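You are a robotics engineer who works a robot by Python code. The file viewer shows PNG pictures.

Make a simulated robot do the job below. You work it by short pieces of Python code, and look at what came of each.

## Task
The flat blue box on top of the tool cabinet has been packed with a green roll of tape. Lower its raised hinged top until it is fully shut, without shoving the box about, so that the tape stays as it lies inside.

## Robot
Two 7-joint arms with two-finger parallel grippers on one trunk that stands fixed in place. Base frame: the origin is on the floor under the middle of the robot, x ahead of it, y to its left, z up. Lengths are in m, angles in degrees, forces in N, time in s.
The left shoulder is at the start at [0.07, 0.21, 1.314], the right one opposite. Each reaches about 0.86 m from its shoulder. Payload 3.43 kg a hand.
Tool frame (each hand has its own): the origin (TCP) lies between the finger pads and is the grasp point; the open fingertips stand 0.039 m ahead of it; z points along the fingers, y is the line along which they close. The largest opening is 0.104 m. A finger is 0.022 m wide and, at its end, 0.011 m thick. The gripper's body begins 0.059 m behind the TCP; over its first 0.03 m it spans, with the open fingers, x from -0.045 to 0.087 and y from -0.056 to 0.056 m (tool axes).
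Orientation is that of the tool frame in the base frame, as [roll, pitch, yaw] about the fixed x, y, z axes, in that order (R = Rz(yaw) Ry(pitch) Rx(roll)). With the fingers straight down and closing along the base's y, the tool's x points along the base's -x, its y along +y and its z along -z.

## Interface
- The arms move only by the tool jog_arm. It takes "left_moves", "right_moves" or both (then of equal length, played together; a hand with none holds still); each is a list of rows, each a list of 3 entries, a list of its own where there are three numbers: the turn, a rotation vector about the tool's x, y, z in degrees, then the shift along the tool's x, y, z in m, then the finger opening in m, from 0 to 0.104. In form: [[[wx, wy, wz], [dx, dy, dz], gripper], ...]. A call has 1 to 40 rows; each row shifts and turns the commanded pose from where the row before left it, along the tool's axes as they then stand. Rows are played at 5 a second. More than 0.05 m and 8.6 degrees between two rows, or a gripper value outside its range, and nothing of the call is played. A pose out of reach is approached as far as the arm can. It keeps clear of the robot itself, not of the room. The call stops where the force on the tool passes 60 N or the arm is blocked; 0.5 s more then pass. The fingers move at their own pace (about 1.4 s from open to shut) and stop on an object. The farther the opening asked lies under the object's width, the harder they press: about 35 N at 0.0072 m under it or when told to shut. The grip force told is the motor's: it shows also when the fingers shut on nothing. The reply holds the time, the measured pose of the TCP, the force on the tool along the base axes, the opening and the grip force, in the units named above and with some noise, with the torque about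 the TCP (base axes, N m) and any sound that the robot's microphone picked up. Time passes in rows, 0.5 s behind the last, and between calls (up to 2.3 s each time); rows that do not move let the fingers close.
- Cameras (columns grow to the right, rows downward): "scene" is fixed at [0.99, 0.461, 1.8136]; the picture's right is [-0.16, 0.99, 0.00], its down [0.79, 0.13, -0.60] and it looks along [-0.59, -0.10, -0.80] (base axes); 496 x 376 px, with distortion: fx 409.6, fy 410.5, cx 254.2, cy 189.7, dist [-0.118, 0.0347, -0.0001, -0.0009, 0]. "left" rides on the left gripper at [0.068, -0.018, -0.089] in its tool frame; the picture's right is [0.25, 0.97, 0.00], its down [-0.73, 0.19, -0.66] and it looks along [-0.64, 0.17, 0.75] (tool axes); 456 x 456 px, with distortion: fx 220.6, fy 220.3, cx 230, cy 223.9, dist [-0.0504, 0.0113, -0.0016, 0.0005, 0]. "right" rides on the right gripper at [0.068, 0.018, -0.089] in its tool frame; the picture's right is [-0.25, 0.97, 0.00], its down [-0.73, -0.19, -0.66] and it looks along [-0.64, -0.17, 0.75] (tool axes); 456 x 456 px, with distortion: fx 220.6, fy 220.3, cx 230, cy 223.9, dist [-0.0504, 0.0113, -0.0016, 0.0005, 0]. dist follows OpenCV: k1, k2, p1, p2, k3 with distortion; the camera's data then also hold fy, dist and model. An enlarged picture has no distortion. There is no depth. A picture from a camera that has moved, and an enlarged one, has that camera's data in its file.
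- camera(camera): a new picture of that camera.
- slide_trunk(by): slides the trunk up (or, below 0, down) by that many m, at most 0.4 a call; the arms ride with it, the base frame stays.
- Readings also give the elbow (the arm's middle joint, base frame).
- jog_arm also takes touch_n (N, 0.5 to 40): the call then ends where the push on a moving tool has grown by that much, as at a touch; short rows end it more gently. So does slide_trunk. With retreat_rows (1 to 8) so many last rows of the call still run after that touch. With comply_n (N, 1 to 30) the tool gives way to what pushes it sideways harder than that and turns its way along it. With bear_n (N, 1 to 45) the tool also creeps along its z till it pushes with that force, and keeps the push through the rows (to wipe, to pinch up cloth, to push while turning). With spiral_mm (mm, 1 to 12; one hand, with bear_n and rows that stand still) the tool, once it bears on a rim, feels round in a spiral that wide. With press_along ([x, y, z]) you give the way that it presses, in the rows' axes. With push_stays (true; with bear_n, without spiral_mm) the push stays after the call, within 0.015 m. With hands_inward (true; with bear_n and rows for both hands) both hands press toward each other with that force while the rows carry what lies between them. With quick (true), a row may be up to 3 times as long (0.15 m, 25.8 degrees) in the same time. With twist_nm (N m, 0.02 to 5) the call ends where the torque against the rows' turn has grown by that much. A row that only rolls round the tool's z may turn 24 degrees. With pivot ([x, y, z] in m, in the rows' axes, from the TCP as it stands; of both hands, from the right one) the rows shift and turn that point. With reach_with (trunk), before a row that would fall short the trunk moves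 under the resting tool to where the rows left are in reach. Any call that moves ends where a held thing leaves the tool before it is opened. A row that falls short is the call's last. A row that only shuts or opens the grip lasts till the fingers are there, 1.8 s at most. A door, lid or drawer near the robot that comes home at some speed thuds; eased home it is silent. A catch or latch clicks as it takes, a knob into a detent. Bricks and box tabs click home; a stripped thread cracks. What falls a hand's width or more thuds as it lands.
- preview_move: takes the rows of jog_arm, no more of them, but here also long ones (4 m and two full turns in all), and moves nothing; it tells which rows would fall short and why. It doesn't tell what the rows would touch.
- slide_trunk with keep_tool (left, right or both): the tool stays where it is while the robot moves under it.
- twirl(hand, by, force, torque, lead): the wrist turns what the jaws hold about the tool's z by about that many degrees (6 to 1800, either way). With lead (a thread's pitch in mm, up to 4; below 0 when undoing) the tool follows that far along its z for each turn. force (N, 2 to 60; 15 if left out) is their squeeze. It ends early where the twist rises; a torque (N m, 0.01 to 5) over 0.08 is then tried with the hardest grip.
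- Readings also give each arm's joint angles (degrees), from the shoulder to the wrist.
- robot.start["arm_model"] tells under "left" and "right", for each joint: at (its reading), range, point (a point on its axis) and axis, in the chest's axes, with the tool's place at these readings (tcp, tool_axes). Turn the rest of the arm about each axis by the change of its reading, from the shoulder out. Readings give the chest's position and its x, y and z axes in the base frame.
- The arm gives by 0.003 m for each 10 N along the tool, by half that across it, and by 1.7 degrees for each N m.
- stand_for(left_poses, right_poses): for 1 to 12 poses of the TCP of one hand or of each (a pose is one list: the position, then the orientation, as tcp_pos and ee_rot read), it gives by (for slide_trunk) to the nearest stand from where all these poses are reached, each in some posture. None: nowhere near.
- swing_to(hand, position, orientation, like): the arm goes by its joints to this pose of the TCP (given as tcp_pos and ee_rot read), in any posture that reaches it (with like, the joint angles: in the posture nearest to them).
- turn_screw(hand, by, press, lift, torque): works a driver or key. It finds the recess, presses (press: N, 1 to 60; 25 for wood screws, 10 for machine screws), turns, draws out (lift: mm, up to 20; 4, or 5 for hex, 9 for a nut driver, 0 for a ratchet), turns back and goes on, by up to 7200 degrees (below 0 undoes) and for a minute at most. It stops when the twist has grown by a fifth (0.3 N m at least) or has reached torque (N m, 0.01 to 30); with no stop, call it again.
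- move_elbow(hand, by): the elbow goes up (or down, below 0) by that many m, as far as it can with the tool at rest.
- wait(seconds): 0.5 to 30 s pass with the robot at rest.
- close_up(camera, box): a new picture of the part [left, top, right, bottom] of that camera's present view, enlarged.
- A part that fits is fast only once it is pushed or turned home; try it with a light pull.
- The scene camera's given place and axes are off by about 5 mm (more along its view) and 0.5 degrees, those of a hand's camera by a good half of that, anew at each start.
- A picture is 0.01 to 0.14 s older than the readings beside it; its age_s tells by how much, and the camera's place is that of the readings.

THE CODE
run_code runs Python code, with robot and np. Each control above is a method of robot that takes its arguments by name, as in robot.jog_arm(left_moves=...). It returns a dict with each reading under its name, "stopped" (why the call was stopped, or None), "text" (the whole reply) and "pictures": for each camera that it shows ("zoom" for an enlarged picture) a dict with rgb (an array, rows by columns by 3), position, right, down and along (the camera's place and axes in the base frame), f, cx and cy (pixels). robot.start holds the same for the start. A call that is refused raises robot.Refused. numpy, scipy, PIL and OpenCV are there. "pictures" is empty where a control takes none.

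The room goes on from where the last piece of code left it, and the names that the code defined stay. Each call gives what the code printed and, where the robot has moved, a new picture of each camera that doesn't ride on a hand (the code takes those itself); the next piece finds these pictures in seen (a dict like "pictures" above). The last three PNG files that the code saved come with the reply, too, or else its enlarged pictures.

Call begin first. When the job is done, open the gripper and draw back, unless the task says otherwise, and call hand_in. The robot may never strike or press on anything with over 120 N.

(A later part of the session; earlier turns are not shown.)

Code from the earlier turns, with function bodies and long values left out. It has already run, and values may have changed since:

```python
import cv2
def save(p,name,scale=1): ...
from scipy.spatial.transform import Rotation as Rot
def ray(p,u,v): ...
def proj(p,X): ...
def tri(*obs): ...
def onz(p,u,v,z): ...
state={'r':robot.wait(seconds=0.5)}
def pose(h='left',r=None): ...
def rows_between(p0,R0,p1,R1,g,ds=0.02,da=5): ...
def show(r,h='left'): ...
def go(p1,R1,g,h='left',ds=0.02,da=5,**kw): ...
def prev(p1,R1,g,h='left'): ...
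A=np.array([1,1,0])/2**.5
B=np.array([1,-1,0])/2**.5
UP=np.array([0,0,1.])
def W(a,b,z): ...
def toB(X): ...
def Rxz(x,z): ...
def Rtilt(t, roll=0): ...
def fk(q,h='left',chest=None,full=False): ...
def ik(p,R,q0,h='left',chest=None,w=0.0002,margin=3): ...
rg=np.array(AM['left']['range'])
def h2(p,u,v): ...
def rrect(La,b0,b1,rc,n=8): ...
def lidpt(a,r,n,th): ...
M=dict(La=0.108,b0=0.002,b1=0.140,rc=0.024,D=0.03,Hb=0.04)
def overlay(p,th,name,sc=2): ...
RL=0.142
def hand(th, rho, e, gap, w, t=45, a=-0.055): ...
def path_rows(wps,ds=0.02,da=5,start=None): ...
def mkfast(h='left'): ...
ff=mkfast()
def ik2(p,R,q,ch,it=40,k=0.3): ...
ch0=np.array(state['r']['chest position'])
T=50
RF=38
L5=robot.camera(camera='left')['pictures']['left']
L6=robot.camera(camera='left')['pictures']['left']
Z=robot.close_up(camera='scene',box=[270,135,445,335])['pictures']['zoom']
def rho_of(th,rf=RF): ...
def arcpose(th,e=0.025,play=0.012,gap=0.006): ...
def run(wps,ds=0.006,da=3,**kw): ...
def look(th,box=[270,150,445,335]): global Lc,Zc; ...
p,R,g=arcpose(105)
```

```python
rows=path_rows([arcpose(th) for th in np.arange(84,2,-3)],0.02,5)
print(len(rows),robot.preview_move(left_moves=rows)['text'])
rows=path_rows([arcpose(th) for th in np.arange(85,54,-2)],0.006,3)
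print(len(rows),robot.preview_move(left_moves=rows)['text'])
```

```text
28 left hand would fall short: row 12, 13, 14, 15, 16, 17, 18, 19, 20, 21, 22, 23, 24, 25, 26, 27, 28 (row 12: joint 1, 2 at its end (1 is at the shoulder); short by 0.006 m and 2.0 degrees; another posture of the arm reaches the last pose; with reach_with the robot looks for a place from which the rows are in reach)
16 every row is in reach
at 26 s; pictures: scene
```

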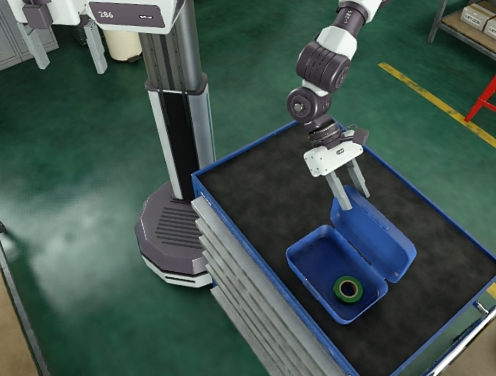

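```python
def selfmotion(q,sgn,n=120):
    q=np.array(q,float); P0,R0,_,_=ff(q); last=None; out=[]
    for i in range(n):
        P,Rr,pts,ax=ff(q)
        J=np.vstack([3*np.cross(ax,P-pts).T,ax.T]); u,s,vt=np.linalg.svd(J); nv=vt[-1]
        if last is None:
            dz=ff(q+nv)[2][3][2]-pts[3][2]; nv=nv*np.sign(dz)*sgn
        elif nv@last<0: nv=-nv
        last=nv
        e=np.r_[(P0-P)*3,cv2.Rodrigues(R0@Rr.T)[0][:,0]]
        out.append((q.copy(),pts[3]+ch0,s[-1]))
        q=q+nv*2.5+np.degrees(np.linalg.pinv(J)@e)
        if (q<rg[:,0]).any() or (q>rg[:,1]).any(): break
    return out
for sg in (-1,1):
    o=selfmotion(state['r']['left_joint angles'],sg)
    for q,el,s in o[::6]+o[-1:]: print(sg,q.round(0),el.round(3),round(s,3))
```

```text
-1 [-46. 100.  22. 115. -45. -52. -25.] [0.14  0.557 1.445] 0.167
-1 [-54.  97.  33. 115. -48. -52. -27.] [0.132 0.56  1.43 ] 0.181
-1 [-63.  95.  45. 115. -49. -53. -28.] [0.128 0.561 1.421] 0.183
-1 [-65.  95.  46. 115. -50. -53. -28.] [0.128 0.561 1.419] 0.183
1 [-46. 100.  22. 115. -45. -52. -25.] [0.14  0.557 1.445] 0.167
1 [-40. 105.  11. 115. -40. -50. -21.] [0.155 0.55  1.471] 0.156
1 [-39. 113.   1. 116. -33. -49. -16.] [0.181 0.535 1.505] 0.173
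1 [-41. 122.  -6. 116. -26. -48. -11.] [0.212 0.513 1.535] 0.192
1 [-44. 130. -13. 116. -18. -47.  -5.] [0.246 0.484 1.557] 0.205
1 [-48. 139. -19. 116. -10. -46.   1.] [0.28  0.45  1.571] 0.213
1 [-51. 146. -25. 116.  -3. -46.   5.] [0.309 0.419 1.574] 0.217
at 26 s; pictures: none, as the robot has not moved
```

```python
for th,rho,t in ((87,-12,50),(87,-20,50),(95,-16,50),(105,-12,50),(105,-16,50),(87,-12,60),(87,0,65)):
    p,R,g=hand(th,rho,0.025,0.006,0.05,t=t)
    q,e,pts=ik2(p,R,[-42.9, 71.1, 37.2, 113.5, -39.1, -45.2, -55.6],ch0,it=20,k=0)
    print(th,rho,t,round(e,4))
    o=selfmotion(q,-1,100)
    for q,el,s in o[::14]+o[-1:]: print('   ',q.round(0),el.round(3),round(s,3))
```

```text
87 -12 50 0.0
    [-38.  82.  23. 113. -36. -47. -44.] [0.071 0.563 1.371] 0.17
    [-17.  65.  22. 112. -51. -52. -56.] [0.057 0.537 1.276] 0.184
    [ -3.  47.  34. 111. -68. -59. -70.] [0.083 0.479 1.182] 0.155
    [ 11.  30.  48. 109. -84. -68. -85.] [0.146 0.407 1.128] 0.105
    [ 11.  30.  48. 109. -84. -68. -85.] [0.146 0.407 1.128] 0.105
87 -20 50 0.0
    [-38.  74.  27. 113. -31. -43. -50.] [0.041 0.555 1.334] 0.243
    [-18.  57.  30. 112. -49. -47. -63.] [0.039 0.516 1.235] 0.225
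    [ -2.  40.  41. 110. -67. -55. -76.] [0.082 0.452 1.154] 0.187
    [ 12.  26.  55. 108. -83. -63. -88.] [0.151 0.39  1.118] 0.14
95 -16 50 0.0
    [-40.  73.  32. 113. -35. -44. -53.] [0.032 0.553 1.331] 0.248
    [-19.  57.  33. 112. -53. -49. -65.] [0.035 0.515 1.235] 0.219
    [ -2.  40.  44. 110. -71. -56. -78.] [0.081 0.454 1.155] 0.179
    [  9.  30.  54. 108. -83. -63. -87.] [0.135 0.407 1.125] 0.141
105 -12 50 0.0
    [-43.  71.  37. 112. -38. -44. -57.] [0.019 0.551 1.325] 0.247
    [-21.  55.  37. 111. -55. -49. -69.] [0.026 0.511 1.231] 0.218
    [ -3.  39.  47. 109. -72. -57. -83.] [0.076 0.452 1.153] 0.174
    [  8.  31.  56. 108. -83. -64. -91.] [0.126 0.412 1.127] 0.139
105 -16 50 0.0
    [-43.  68.  38. 111. -35. -41. -59.] [0.009 0.546 1.314] 0.263
    [-21.  53.  40. 110. -53. -46. -71.] [0.02  0.504 1.22 ] 0.238
    [ -3.  38.  50. 108. -72. -55. -83.] [0.075 0.445 1.147] 0.194
    [  8.  29.  59. 107. -83. -61. -91.] [0.127 0.407 1.124] 0.159
87 -12 60 0.0
    [-35.  76.  12. 117.  -6. -58. -68.] [0.049 0.556 1.334] 0.142
    [-22.  55.  20. 116. -17. -59. -88.] [0.023 0.506 1.223] 0.139
    [ -10.   35.   32.  116.  -26.  -62. -110.] [0.044 0.426 1.133] 0.127
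    [   2.   17.   45.  116.  -31.  -65. -133.] [0.105 0.336 1.083] 0.111
    [  16.    3.   60.  116.  -32.  -68. -158.] [0.184 0.257 1.08 ] 0.098
    [  23.   -2.   66.  116.  -29.  -70. -171.] [0.223 0.227 1.093] 0.094
87 0 65 0.0
    [-55.  99.   9. 117.  10. -70. -61.] [0.137 0.559 1.427] 0.086
    [-66.  95.  23. 117.  12. -69. -68.] [0.121 0.562 1.408] 0.085
at 26 s; pictures: none, as the robot has not moved
```

```python
wps=[hand(87,rho,0.025,0.008,0.05,t=T) for rho in np.linspace(-1,-14,7)]
run(wps,touch_n=4)
print(state['r']['left_elbow'])
r=robot.move_elbow(hand='left',by=1.22-state['r']['left_elbow'][2]); state['r']=r; show(r)
rows=path_rows([arcpose(th) for th in np.arange(84,2,-3)],0.02,5)
print(len(rows),robot.preview_move(left_moves=rows)['text'])
look(89)
```

```text
7 every row is in reach
t 28.2 stopped None pos [0.4601, 0.5767, 1.1437] rot [159.2, -47.8, 61.0] F [-1.2, 0.6, 0.2] T [0.0, 0.02, 0.02] w 0.0501 gf 0.1 J [-39.3, 80.8, 26.6, 114.4, -36.3, -47.0, -43.9] el [0.0632, 0.5636, 1.3653]
   > left joints allow a turn about the tool's z of: [130.0, -250.0]
[0.0632, 0.5636, 1.3653]
t 29.5 stopped None pos [0.4601, 0.5763, 1.1436] rot [159.0, -47.9, 60.8] F [-1.3, -0.4, 0.0] T [-0.01, -0.01, 0.03] w 0.0501 gf 0.1 J [-11.1, 56.3, 28.8, 113.0, -60.2, -53.9, -60.6] el [0.0599, 0.512, 1.2274]
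31 every row is in reach
at 30 s; pictures: scene, l.png, z.png
```

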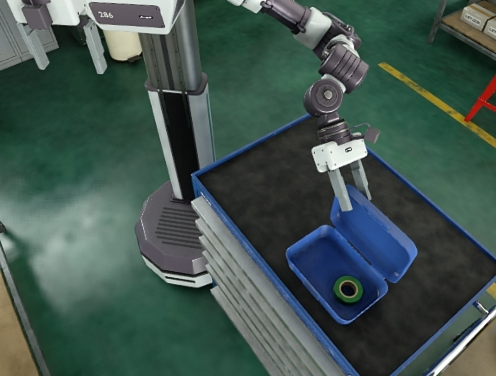

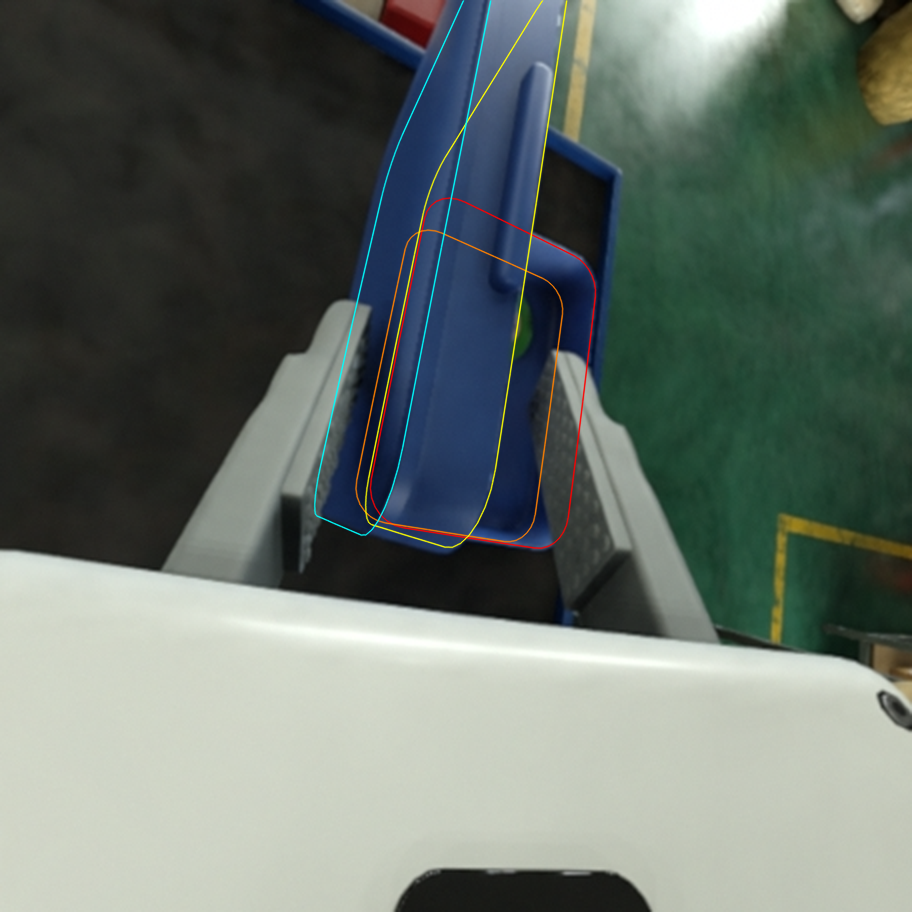

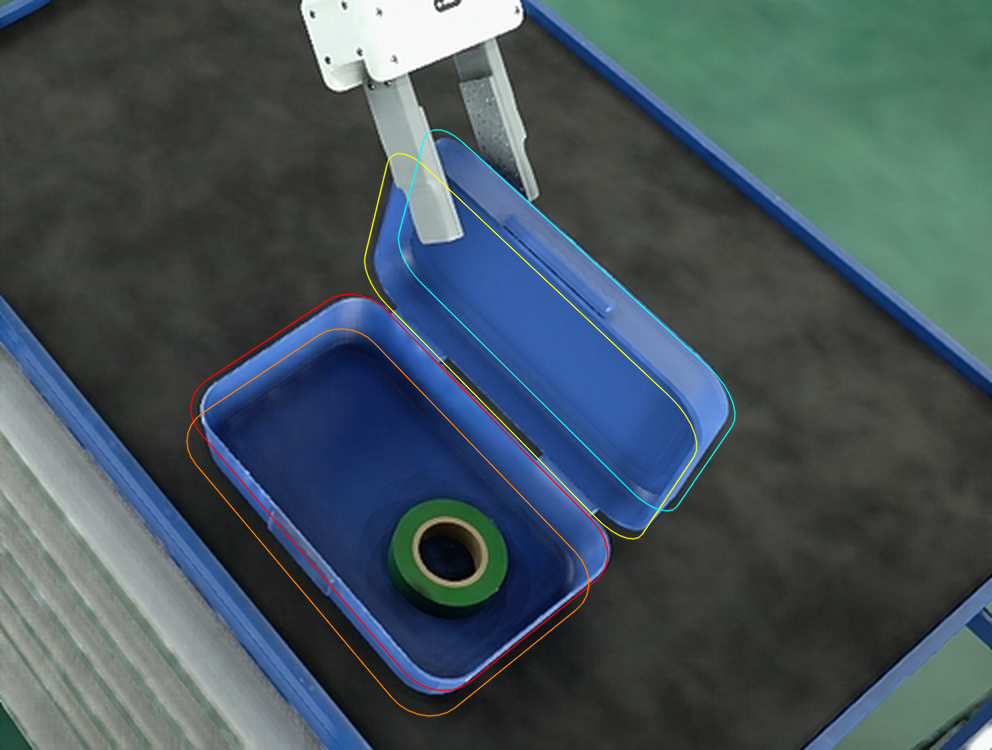

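```python
wps=[hand(86,rho,0.025,0.007,w,t=T) for rho,w in zip(np.linspace(-12,-2,6),np.linspace(0.047,0.041,6))]+[arcpose(th) for th in np.arange(85,58,-2)]
run(wps,touch_n=4)
look(58)
```

```text
20 every row is in reach
t 34.0 stopped None pos [0.5089, 0.5254, 1.1314] rot [-154.7, -47.2, 25.8] F [0.8, 0.3, -0.1] T [0.02, -0.01, 0.01] w 0.0464 gf 0.1 J [94.6, 59.3, -116.9, 104.4, -84.0, -53.8, 0.0] el [0.274, 0.5008, 1.4163]
   > left joints allow a turn about the tool's z of: [180.0, -170.0]
at 34 s; pictures: scene, l.png, z.png
```

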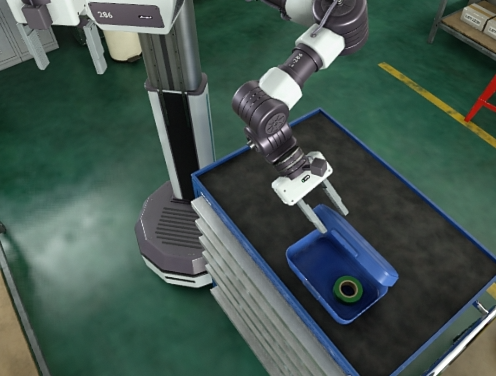

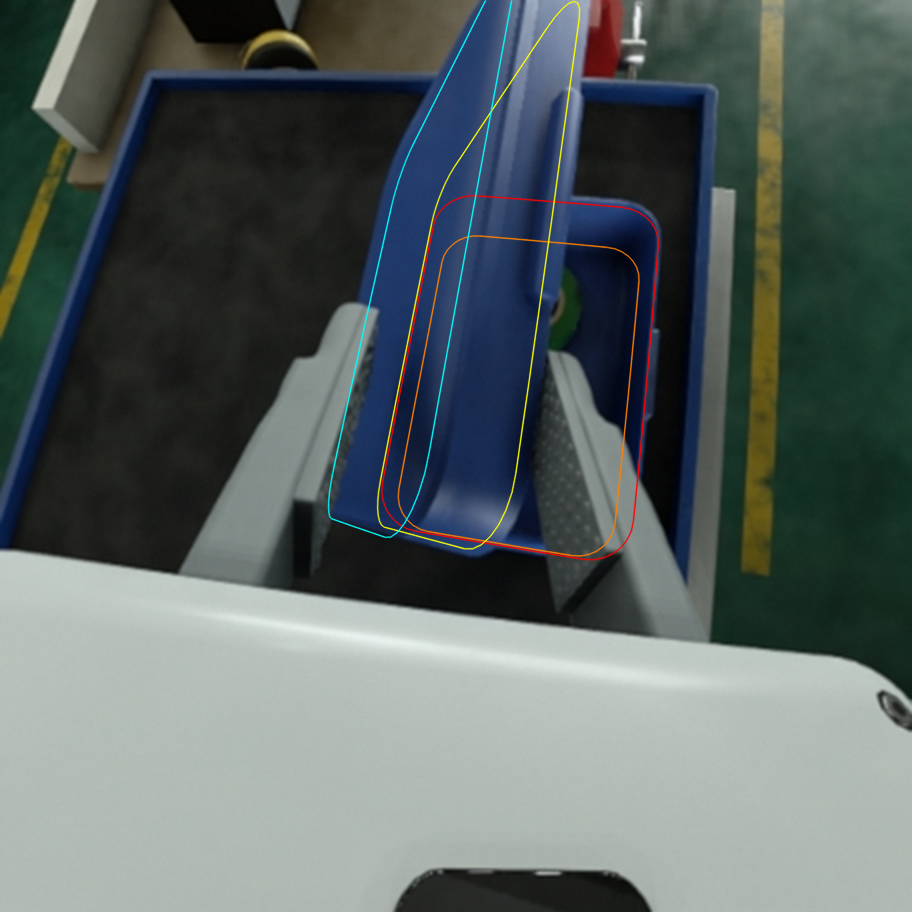

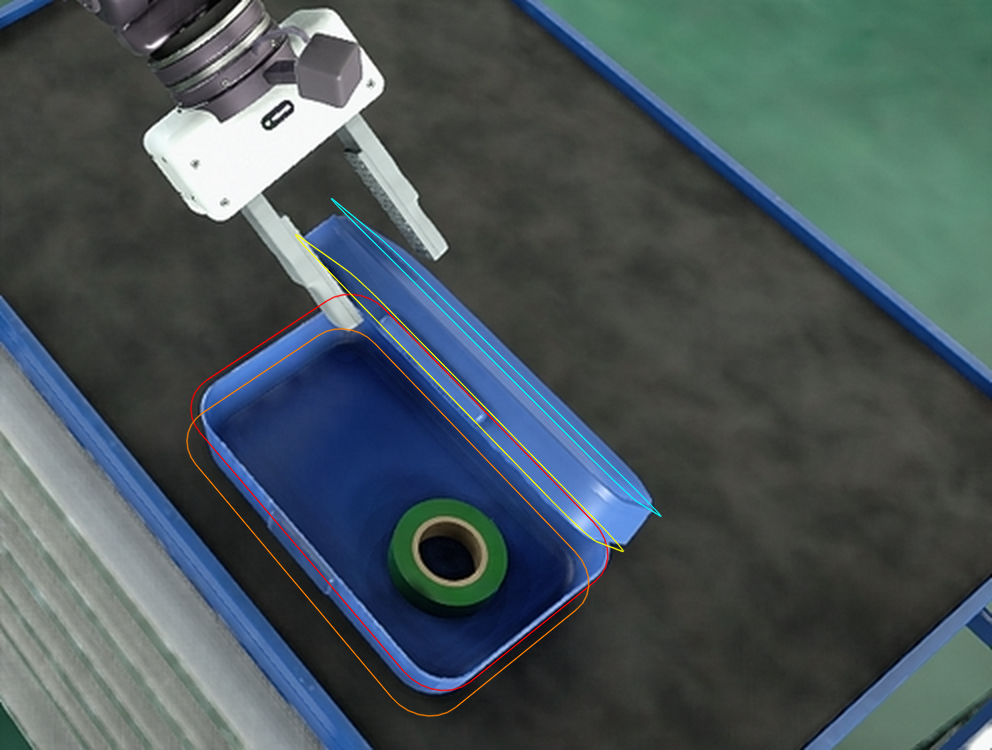

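```python
o=selfmotion(state['r']['left_joint angles'],-1)
for q,el,s in o[::8]+o[-1:]: print(q.round(0),el.round(3),round(s,3))
rows=path_rows([arcpose(th) for th in np.arange(57,2,-2)],0.006,3)
print(len(rows),robot.preview_move(left_moves=rows)['text'])
print(state['r']['chest position'])
```

```text
[  95.   59. -117.  104.  -84.  -54.    0.] [0.274 0.501 1.418] 0.214
[  95.   59. -117.  104.  -84.  -54.    0.] [0.274 0.501 1.418] 0.214
28 every row is in reach
[0.0058, 0.002, 1.4141]
at 34 s; pictures: scene
```

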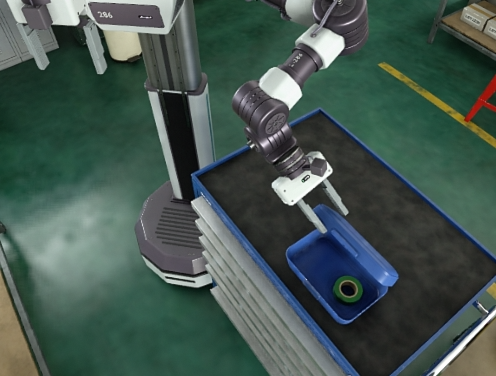

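```python
q=np.array(state['r']['left_joint angles'])
for th in np.arange(59,0,-4):
    p,R,g=arcpose(th)
    q,e,pts=ik2(p,R,q,ch0,it=25,k=0.1)
    print('  ',th,q.round(0),round(e,3),pts[3].round(2),pts[5].round(2),round(g,3))
o=selfmotion(state['r']['left_joint angles'],1)
for q,el,s in o[::8]+o[-1:]: print(q.round(0),el.round(3),round(s,3))
```

```text
59 [  95.   59. -119.  103.  -81.  -53.   -2.] 0.0 [0.28 0.5  1.42] [0.43 0.39 1.25] 0.047
   55 [  96.   55. -122.  101.  -82.  -52.   -0.] 0.0 [0.29 0.49 1.42] [0.44 0.38 1.25] 0.048
   51 [  96.   51. -125.   99.  -83.  -50.    2.] 0.0 [0.31 0.47 1.42] [0.45 0.37 1.24] 0.049
   47 [  96.   47. -128.   96.  -83.  -48.    3.] 0.0 [0.33 0.45 1.42] [0.45 0.36 1.23] 0.05
   43 [  95.   44. -130.   94.  -83.  -46.    4.] 0.0 [0.34 0.44 1.42] [0.46 0.35 1.22] 0.051
   39 [  94.   41. -132.   91.  -84.  -45.    4.] 0.0 [0.35 0.42 1.42] [0.47 0.35 1.22] 0.052
   35 [  93.   38. -133.   88.  -84.  -43.    4.] 0.0 [0.37 0.41 1.41] [0.48 0.34 1.21] 0.053
   31 [  92.   35. -134.   85.  -84.  -42.    3.] 0.0 [0.37 0.39 1.4 ] [0.49 0.33 1.2 ] 0.054
   27 [  90.   32. -135.   81.  -84.  -41.    2.] 0.001 [0.38 0.38 1.4 ] [0.49 0.32 1.18] 0.056
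   23 [  89.   31. -135.   79.  -84.  -41.    1.] 0.001 [0.39 0.37 1.39] [0.5  0.32 1.17] 0.058
   19 [  87.   30. -134.   77.  -84.  -41.    0.] 0.0 [0.39 0.37 1.38] [0.5  0.32 1.17] 0.063
   15 [  85.   30. -132.   76.  -83.  -42.   -1.] 0.0 [0.38 0.37 1.37] [0.5  0.32 1.16] 0.068
   11 [  84.   30. -131.   74.  -83.  -43.   -2.] 0.0 [0.38 0.37 1.36] [0.5  0.32 1.15] 0.073
   7 [  82.   31. -130.   73.  -82.  -45.   -3.] 0.0 [0.38 0.37 1.35] [0.5  0.32 1.14] 0.08
   3 [  81.   31. -128.   72.  -82.  -46.   -4.] 0.0 [0.38 0.37 1.35] [0.5  0.32 1.14] 0.088
[  95.   59. -117.  104.  -84.  -54.    0.] [0.274 0.501 1.418] 0.214
[ 104.   55. -132.  105.  -77.  -50.    3.] [0.288 0.489 1.447] 0.233
[ 110.   50. -145.  106.  -71.  -47.    7.] [0.303 0.472 1.474] 0.249
at 34 s; pictures: none, as the robot has not moved
```

```python
WG=0.08
def rho2(th): return float(np.interp(th,[0,20,56.5],[35,35,16.7]))
def low(th,e): return hand(th,rho2(th),e,0,WG,t=T)
wps=[hand(th,rho2(th),0.024,0,w,t=T) for th,w in zip(np.linspace(56,50,8),np.linspace(0.0505,WG,8))]
wps+=[low(th,np.interp(th,[20,50],[0.018,0.024])) for th in np.arange(48,19,-2)]
run(wps,touch_n=4)
look(20,box=[275,205,405,335])
```

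```text
23 every row is in reach
t 39.2 stopped None pos [0.5437, 0.4926, 1.0825] rot [-132.8, -38.6, 11.0] F [1.2, -0.4, -0.1] T [-0.02, 0.0, 0.0] w 0.0797 gf 0.9 J [91.3, 34.3, -134.2, 85.2, -85.0, -42.1, 4.4] el [0.376, 0.3924, 1.3999]
   > left joints allow a turn about the tool's z of: [180.0, -160.0]
at 39 s; pictures: scene, l.png, z.png
```

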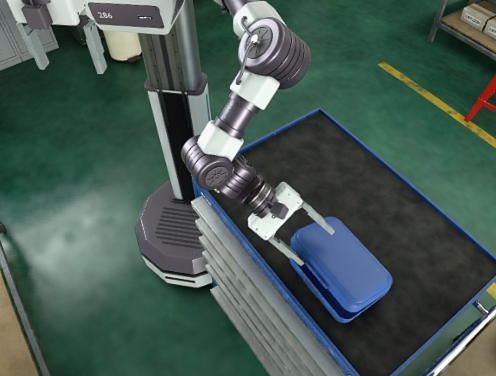

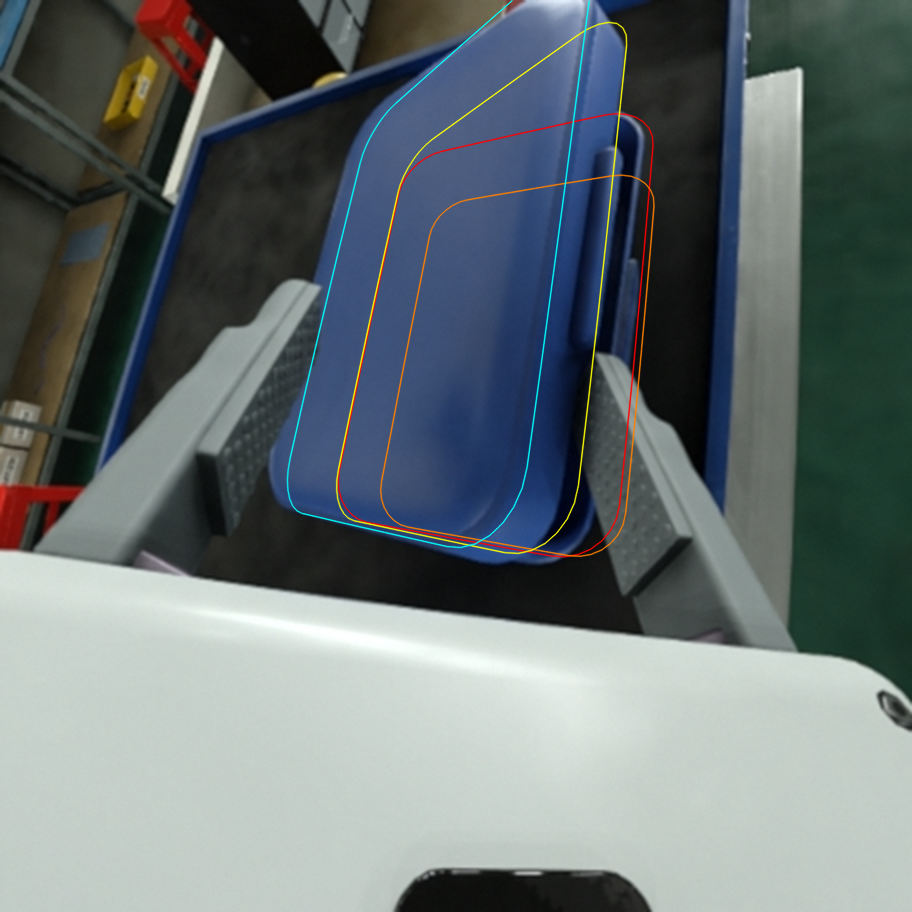

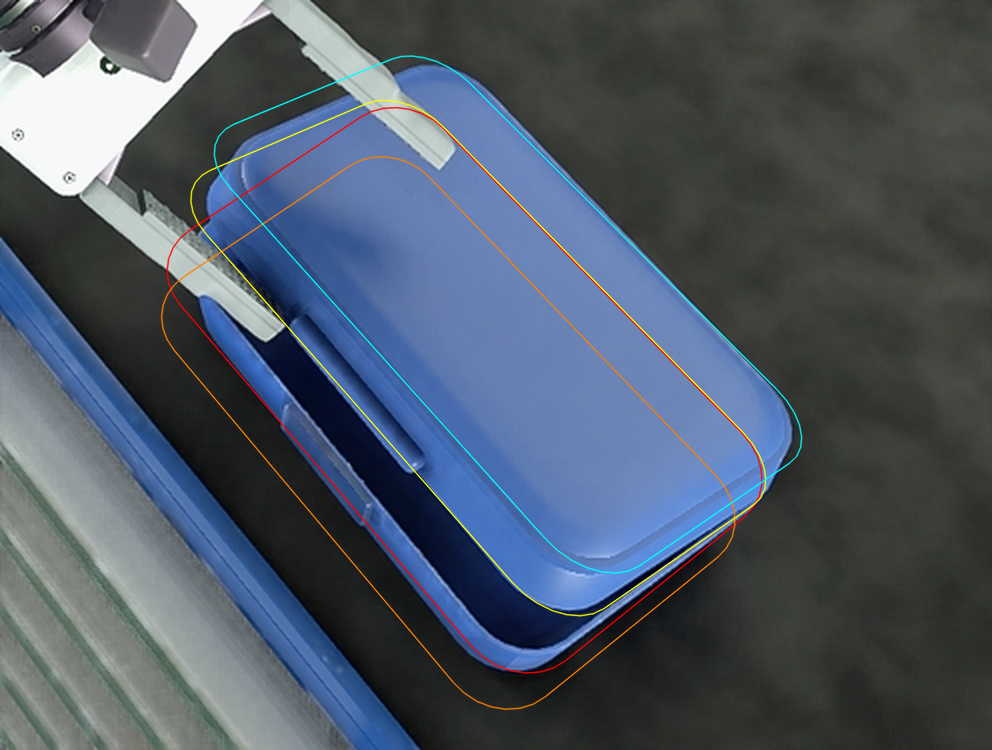

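```python
def Qnow():
    p,R=pose(); w=state['r']['left_width']
    v=R[:,1]*np.sign(R[:,1]@B)
    return p+v*w/2+R[:,2]*0.039-R[:,0]*0.011,R,v
print(toB(Qnow()[0]),toB(lidpt(0,RL,0,20)))
wps=[low(th,np.interp(th,[10,20],[0.012,0.018])) for th in np.arange(19,9.5,-1)]
run(wps,touch_n=3)
print(toB(Qnow()[0]))
Zl=robot.close_up(camera='left',box=[235,110,375,290])['pictures']['zoom']; save(Zl,'zl.png',2)
Zs=robot.close_up(camera='scene',box=[272,232,355,315])['pictures']['zoom']; save(Zs,'zs.png',2)
```

```text
[-0.0539  0.1208  0.0351] [-0.      0.1334  0.0486]
10 every row is in reach
t 41.6 stopped None pos [0.5513, 0.481, 1.0609] rot [-132.4, -38.9, 10.6] F [0.3, -0.2, -0.1] T [0.03, -0.01, -0.01] w 0.0797 gf 0.1 J [87.7, 30.9, -135.1, 80.2, -82.4, -41.9, 4.5] el [0.3827, 0.3721, 1.3846]
   > left joints allow a turn about the tool's z of: [180.0, -170.0]
   > heard: click
[-0.0564  0.1344  0.0136]
at 42 s; pictures: scene, zl.png, zs.png
```

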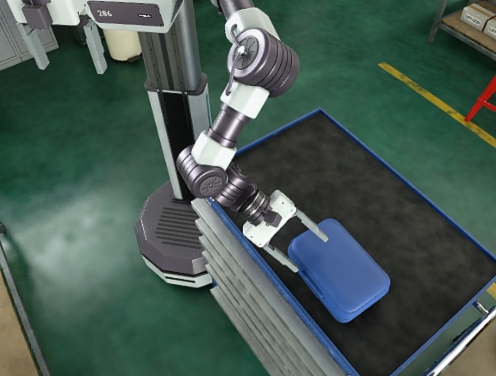

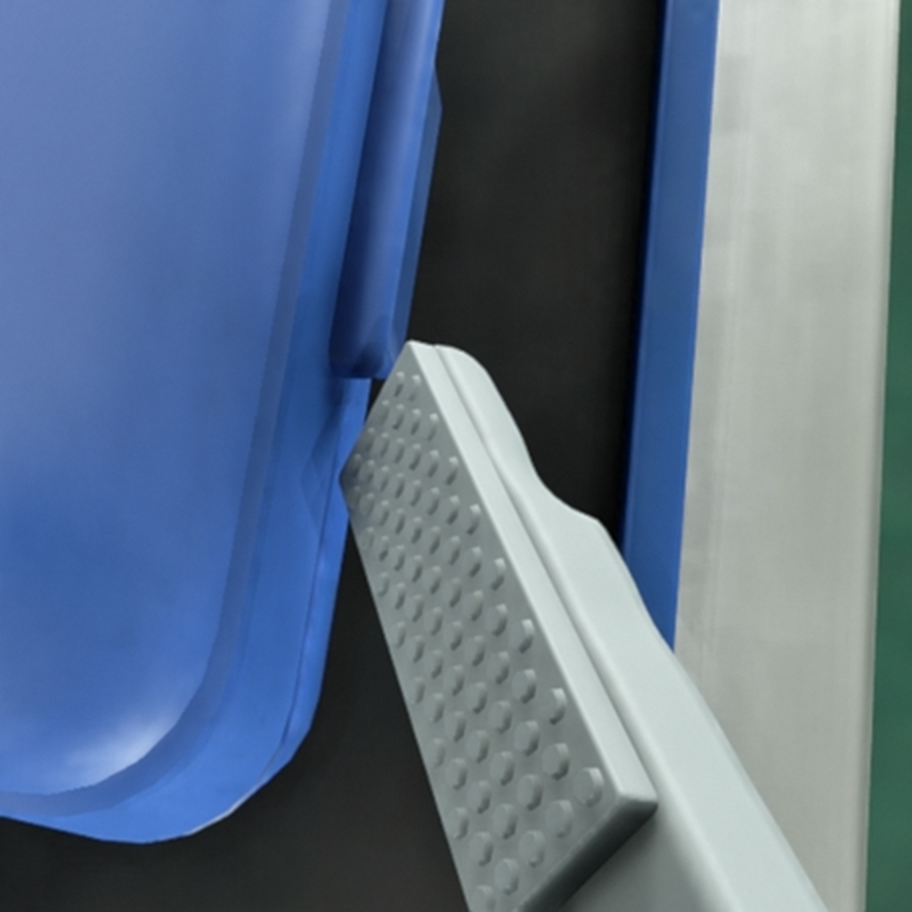

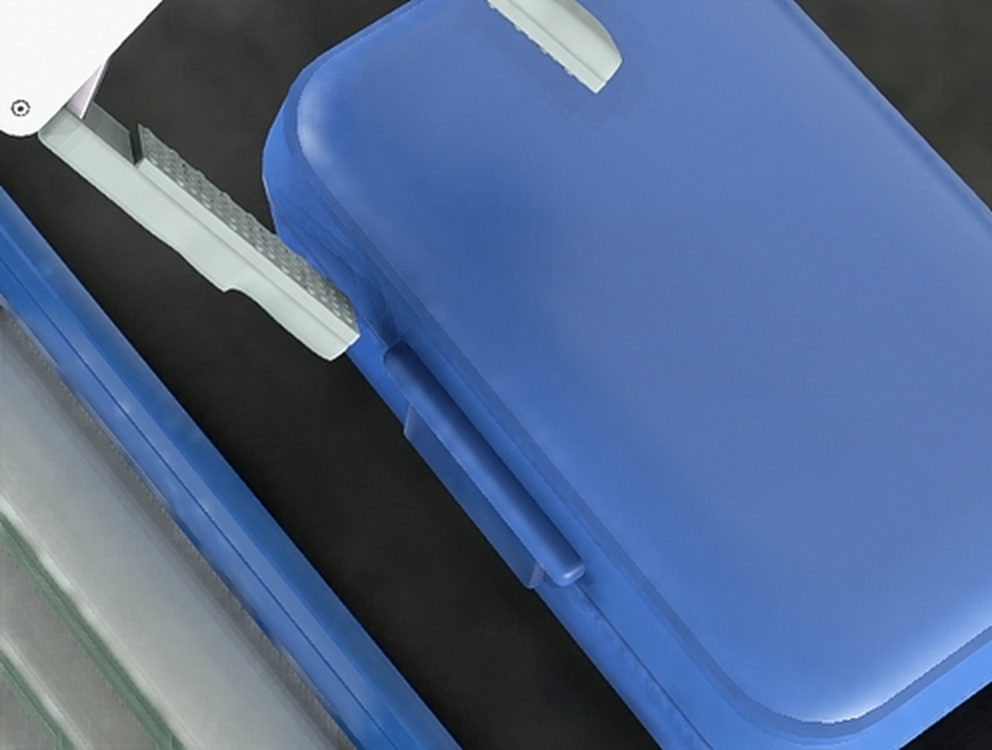

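```python
p,R=pose()
run([(p+0.012*B+0.012*UP,R,WG),(p+0.03*B+0.03*UP-0.03*A,R,WG)],touch_n=4)
Lc=robot.camera(camera='left')['pictures']['left']; overlay(Lc,0,'l.png')
Zl=robot.close_up(camera='left',box=[130,90,330,290])['pictures']['zoom']; save(Zl,'zl.png',2)
Zs=robot.close_up(camera='scene',box=[275,205,405,335])['pictures']['zoom']; save(Zs,'zs.png',2)
```

```text
10 every row is in reach
t 44.5 stopped None pos [0.5513, 0.4385, 1.0905] rot [-132.4, -39.1, 10.6] F [-0.7, 0.7, 0.4] T [-0.04, 0.0, -0.03] w 0.0797 gf 0.1 J [93.7, 22.8, -143.0, 86.6, -85.0, -32.6, 15.4] el [0.4051, 0.329, 1.4204]
   > left joints allow a turn about the tool's z of: [180.0, -150.0]
at 44 s; pictures: scene, l.png, zl.png, zs.png
```

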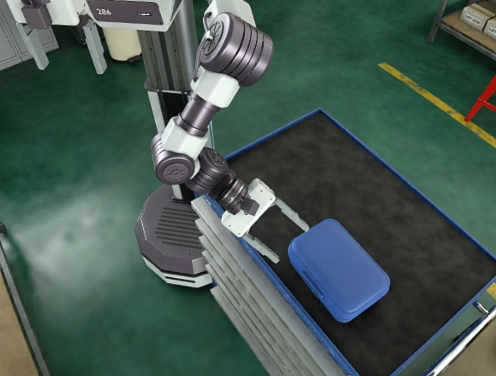

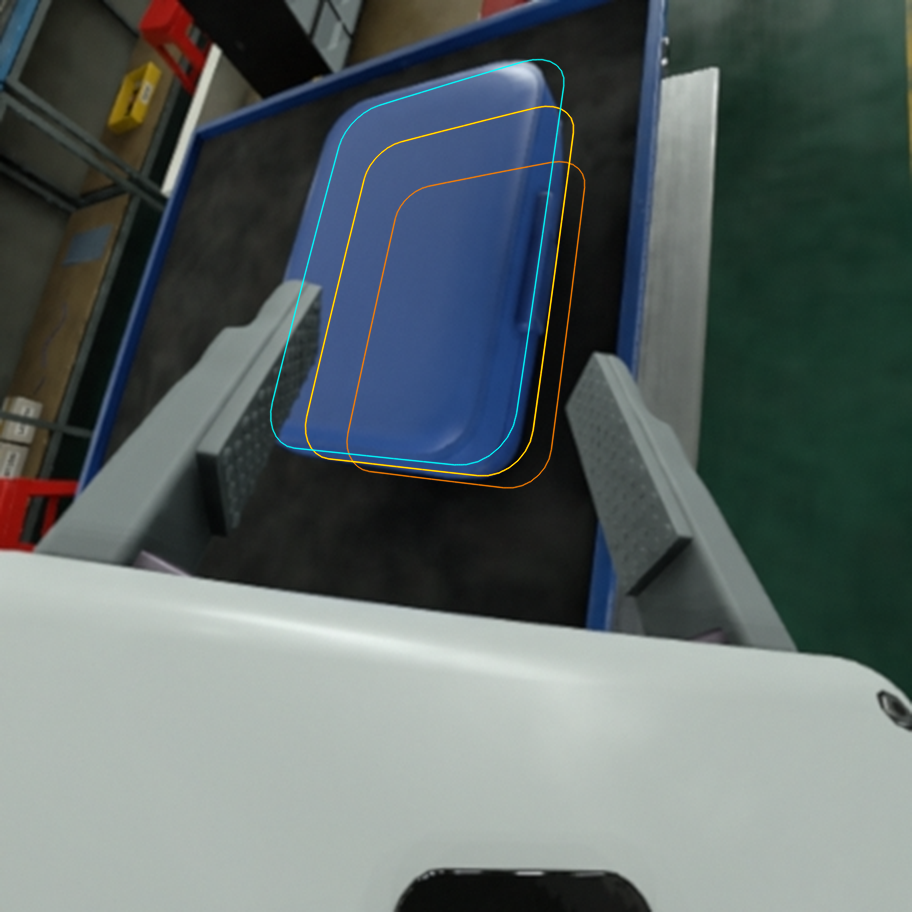

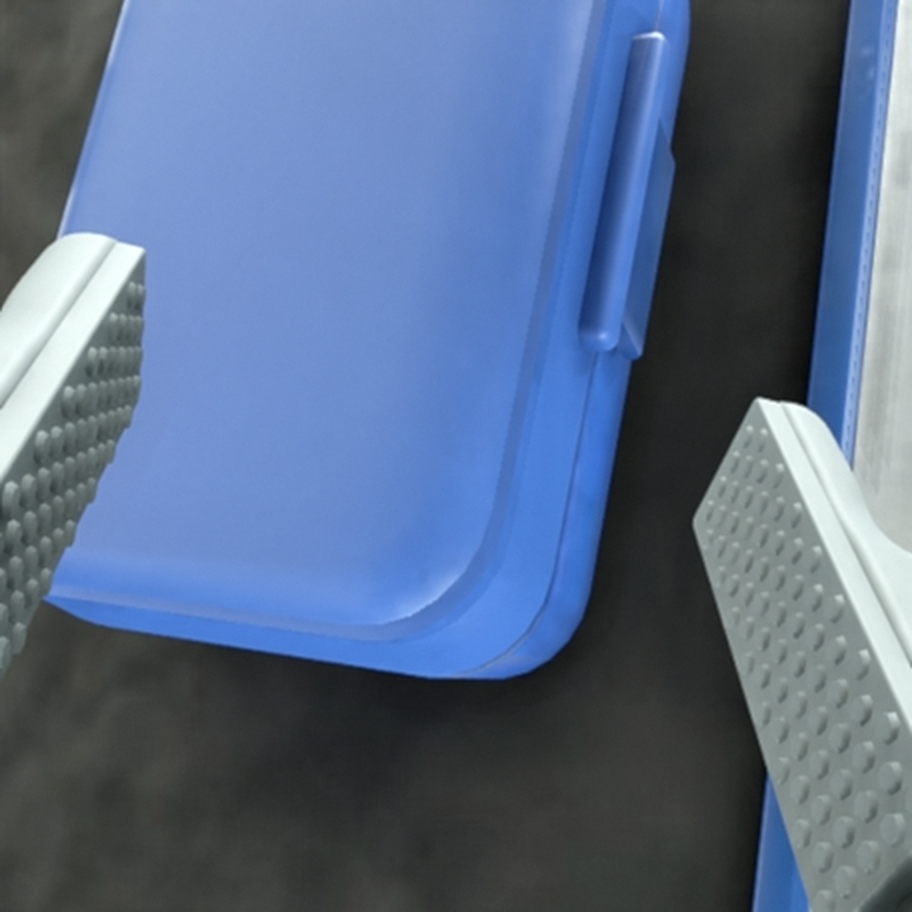

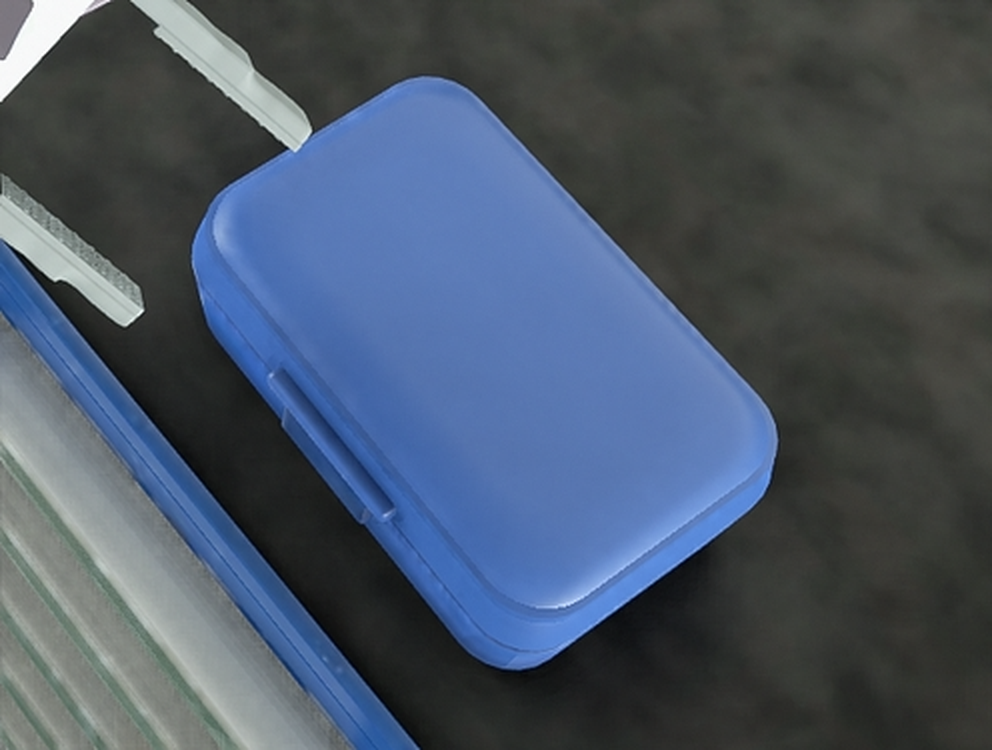

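```python
p,R=pose(); print(toB(p))
R2=Rtilt(60,25)
p2=W(-0.20,0.13,0.09)
run([(p2,R2,WG)],ds=0.012,da=3,touch_n=4)
Lc=robot.camera(camera='left')['pictures']['left']; save(Lc,'l.png',2)
uv=proj(Lc,np.array([W(-0.108,0.0,0),W(-0.108,0.142,0),W(0.1,0.142,0),W(-0.1,0.13,0)])); print(uv)
c=uv[3]
Zl=robot.close_up(camera='left',box=[int(c[0]-70),int(max(0,c[1]-70)),int(c[0]+50),int(max(0,c[1]-70))+120])['pictures']['zoom']; save(Zl,'zl.png',2)
Zs=robot.close_up(camera='scene',box=[300,270,382,332])['pictures']['zoom']; save(Zs,'zs.png',2)
```

```text
[-0.1094  0.1511  0.0935]
8 left hand would fall short: row 2, 3, 4, 5, 6, 7, 8 (row 2: joint 3, 5 at its end (1 is at the shoulder); short by 0.01 m and 1.0 degrees; another posture of the arm reaches the last pose; with reach_with the robot looks for a place from which the rows are in reach)
[[147.1486 227.01  ]
 [262.4964 240.013 ]
 [287.7436  54.0252]
 [251.3727 230.2971]]
at 44 s; pictures: scene, l.png, zl.png, zs.png
```

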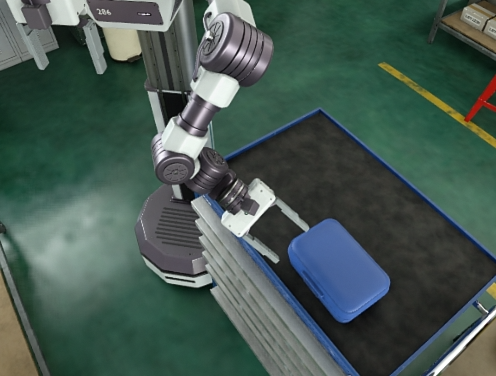

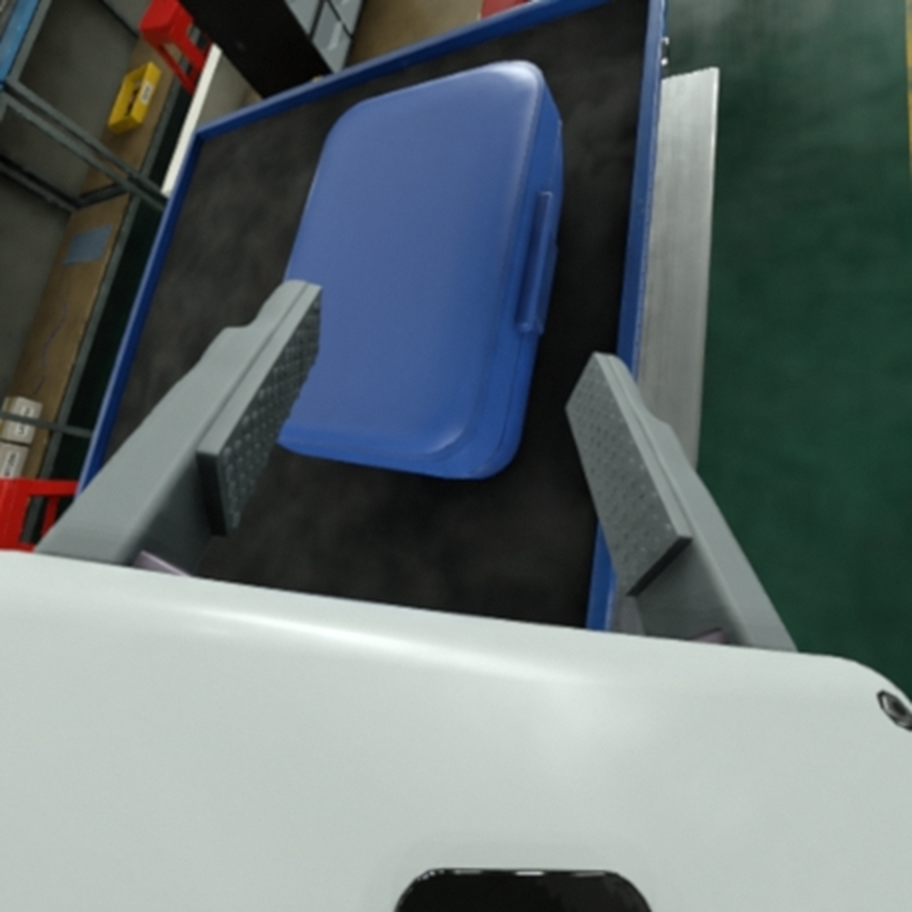

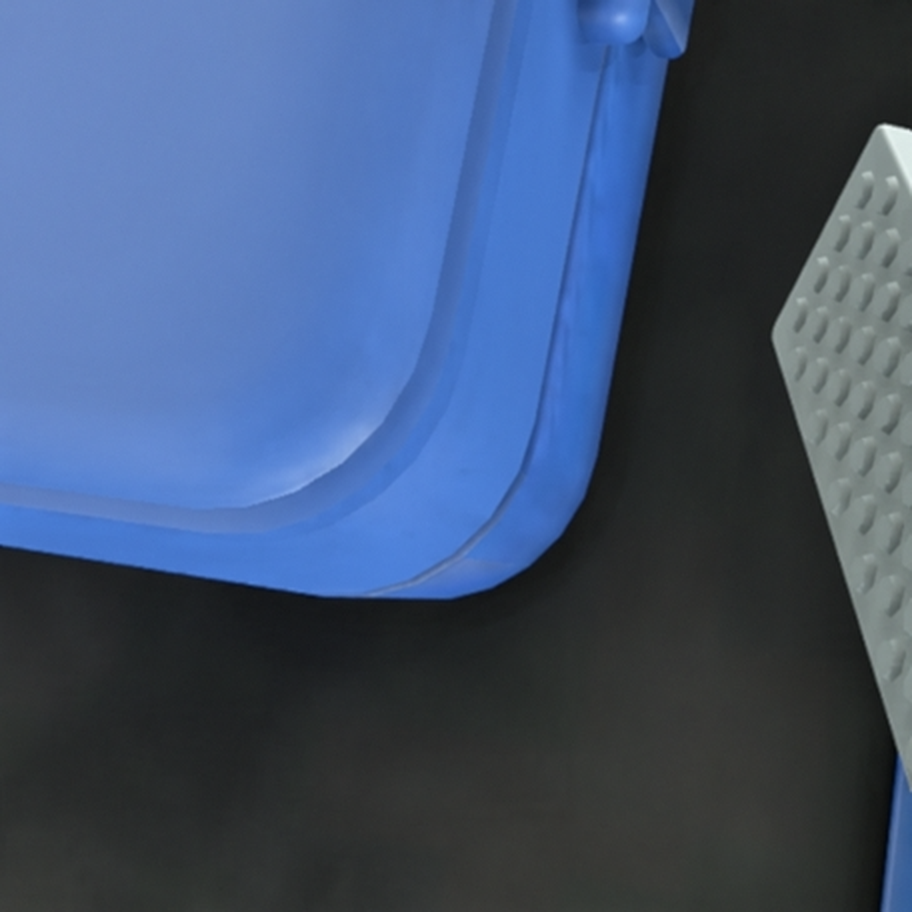

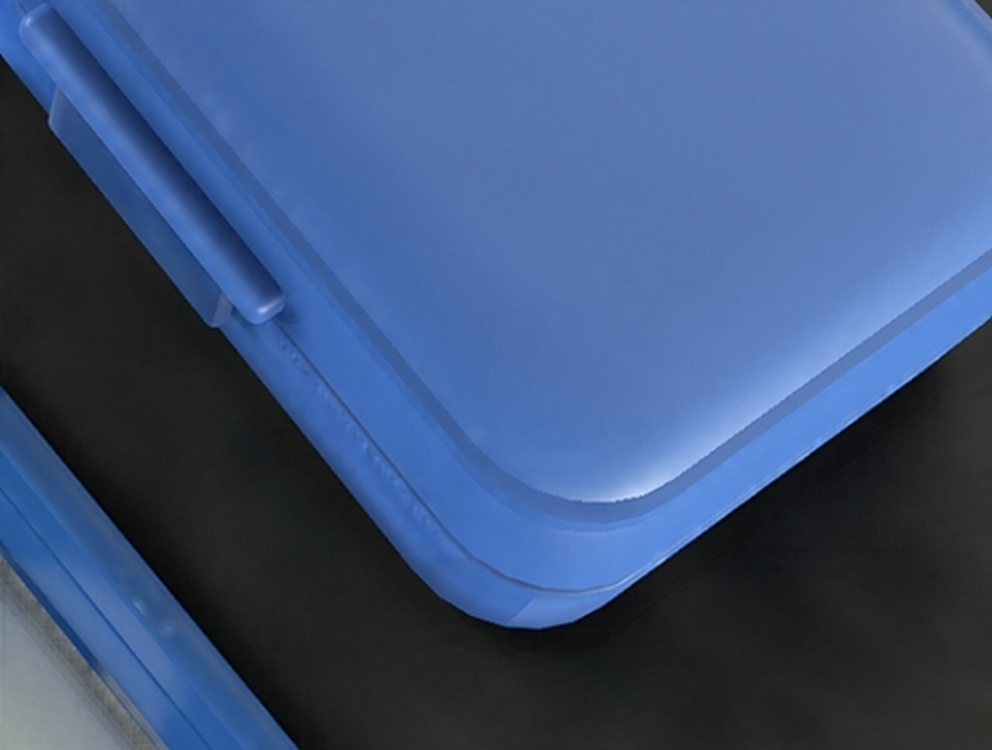

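```python
r=run([(W(-0.13,0.10,0.14),Rtilt(48,15),WG),(W(-0.18,0.04,0.16),Rtilt(45,0),WG)],ds=0.012,da=3,touch_n=4)
if r:
    prev(W(-0.24,0.04,0.07),Rtilt(50,0),WG)
    prev(W(-0.22,0.06,0.06),Rtilt(55,0),WG)
    print(robot.preview_move(right_moves=rows_between(*pose('right'),np.array([0.5,0.08,1.12]),Rot.from_euler('z',80,degrees=True).as_matrix()@pose('right')[1],0.104,0.03,6))['text'])
```

```text
14 every row is in reach
t 51.1 stopped None pos [0.4216, 0.4689, 1.1581] rot [179.9, -44.8, 44.6] F [0.6, 0.4, 0.0] T [-0.05, 0.04, -0.02] w 0.0797 gf 0.0 J [117.9, 62.2, -144.4, 133.4, -79.1, -51.9, 27.8] el [0.2458, 0.5151, 1.4874]
   > left joints allow a turn about the tool's z of: [200.0, -140.0]
left hand would fall short: row 2, 3 (row 2: joint 3, 5 at its end (1 is at the shoulder); short by 0.035 m and 2.0 degrees; another posture of the arm reaches the last pose; with reach_with the robot looks for a place from which the rows are in reach)
left hand would fall short: row 2, 3 (row 2: joint 3, 5 at its end (1 is at the shoulder); short by 0.037 m and 4.0 degrees; another posture of the arm reaches the last pose; with reach_with the robot looks for a place from which the rows are in reach)
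every row is in reach
at 51 s; pictures: scene
```

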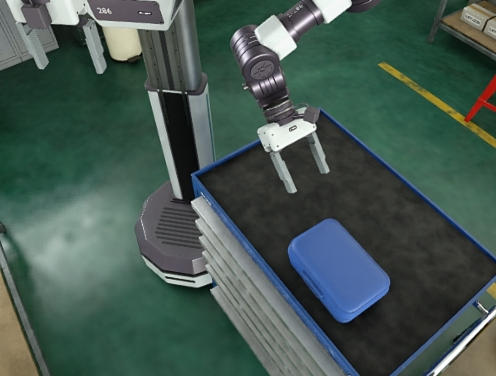

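```python
d=np.array([0.15,1,0]); d/=np.linalg.norm(d); t=np.radians(35)
Rr=Rxz(-d*np.cos(t)-UP*np.sin(t),-UP*np.cos(t)+d*np.sin(t))
rows=rows_between(*pose('right'),np.array([0.52,0.10,1.10]),Rr,0.104,0.02,4)
pv=robot.preview_move(right_moves=rows)['text']; print(len(rows),pv)
if 'every' in pv:
    r=robot.jog_arm(right_moves=rows); state['r']=r; show(r,'right'); show(r)
    Rc=robot.camera(camera='right')['pictures']['right']; save(Rc,'r.png',2)
    c=proj(Rc,W(-0.03,0.12,0))[0]; print(c)
    Zr=robot.close_up(camera='right',box=[int(c[0]-55),int(c[1]-55),int(c[0]+55),int(c[1]+55)])['pictures']['zoom']; save(Zr,'zr.png',2)
```

```text
22 every row is in reach
t 56.8 stopped None pos [0.5169, 0.1005, 1.1003] rot [-179.8, 35.2, -98.4] F [0.2, -0.1, 0.4] T [-0.03, -0.03, 0.02] w 0.1042 gf 0.0 J [91.6, 11.5, -115.3, 92.5, -29.7, 0.7, 89.4] el [0.4232, -0.2546, 1.4217]
   > right joints allow a turn about the tool's z of: [100.0, -280.0]
t 56.8 stopped None pos [0.4213, 0.4684, 1.1578] rot [179.9, -44.8, 44.5] F [-0.7, 0.5, 0.2] T [0.02, -0.01, 0.02] w 0.0797 gf 0.0 J [117.7, 62.6, -143.8, 133.6, -79.7, -51.9, 27.9] el [0.2414, 0.5176, 1.4861]
   > right joints allow a turn about the tool's z of: [100.0, -280.0]
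[256.8257 219.9669]
at 57 s; pictures: scene, r.png, zr.png
```

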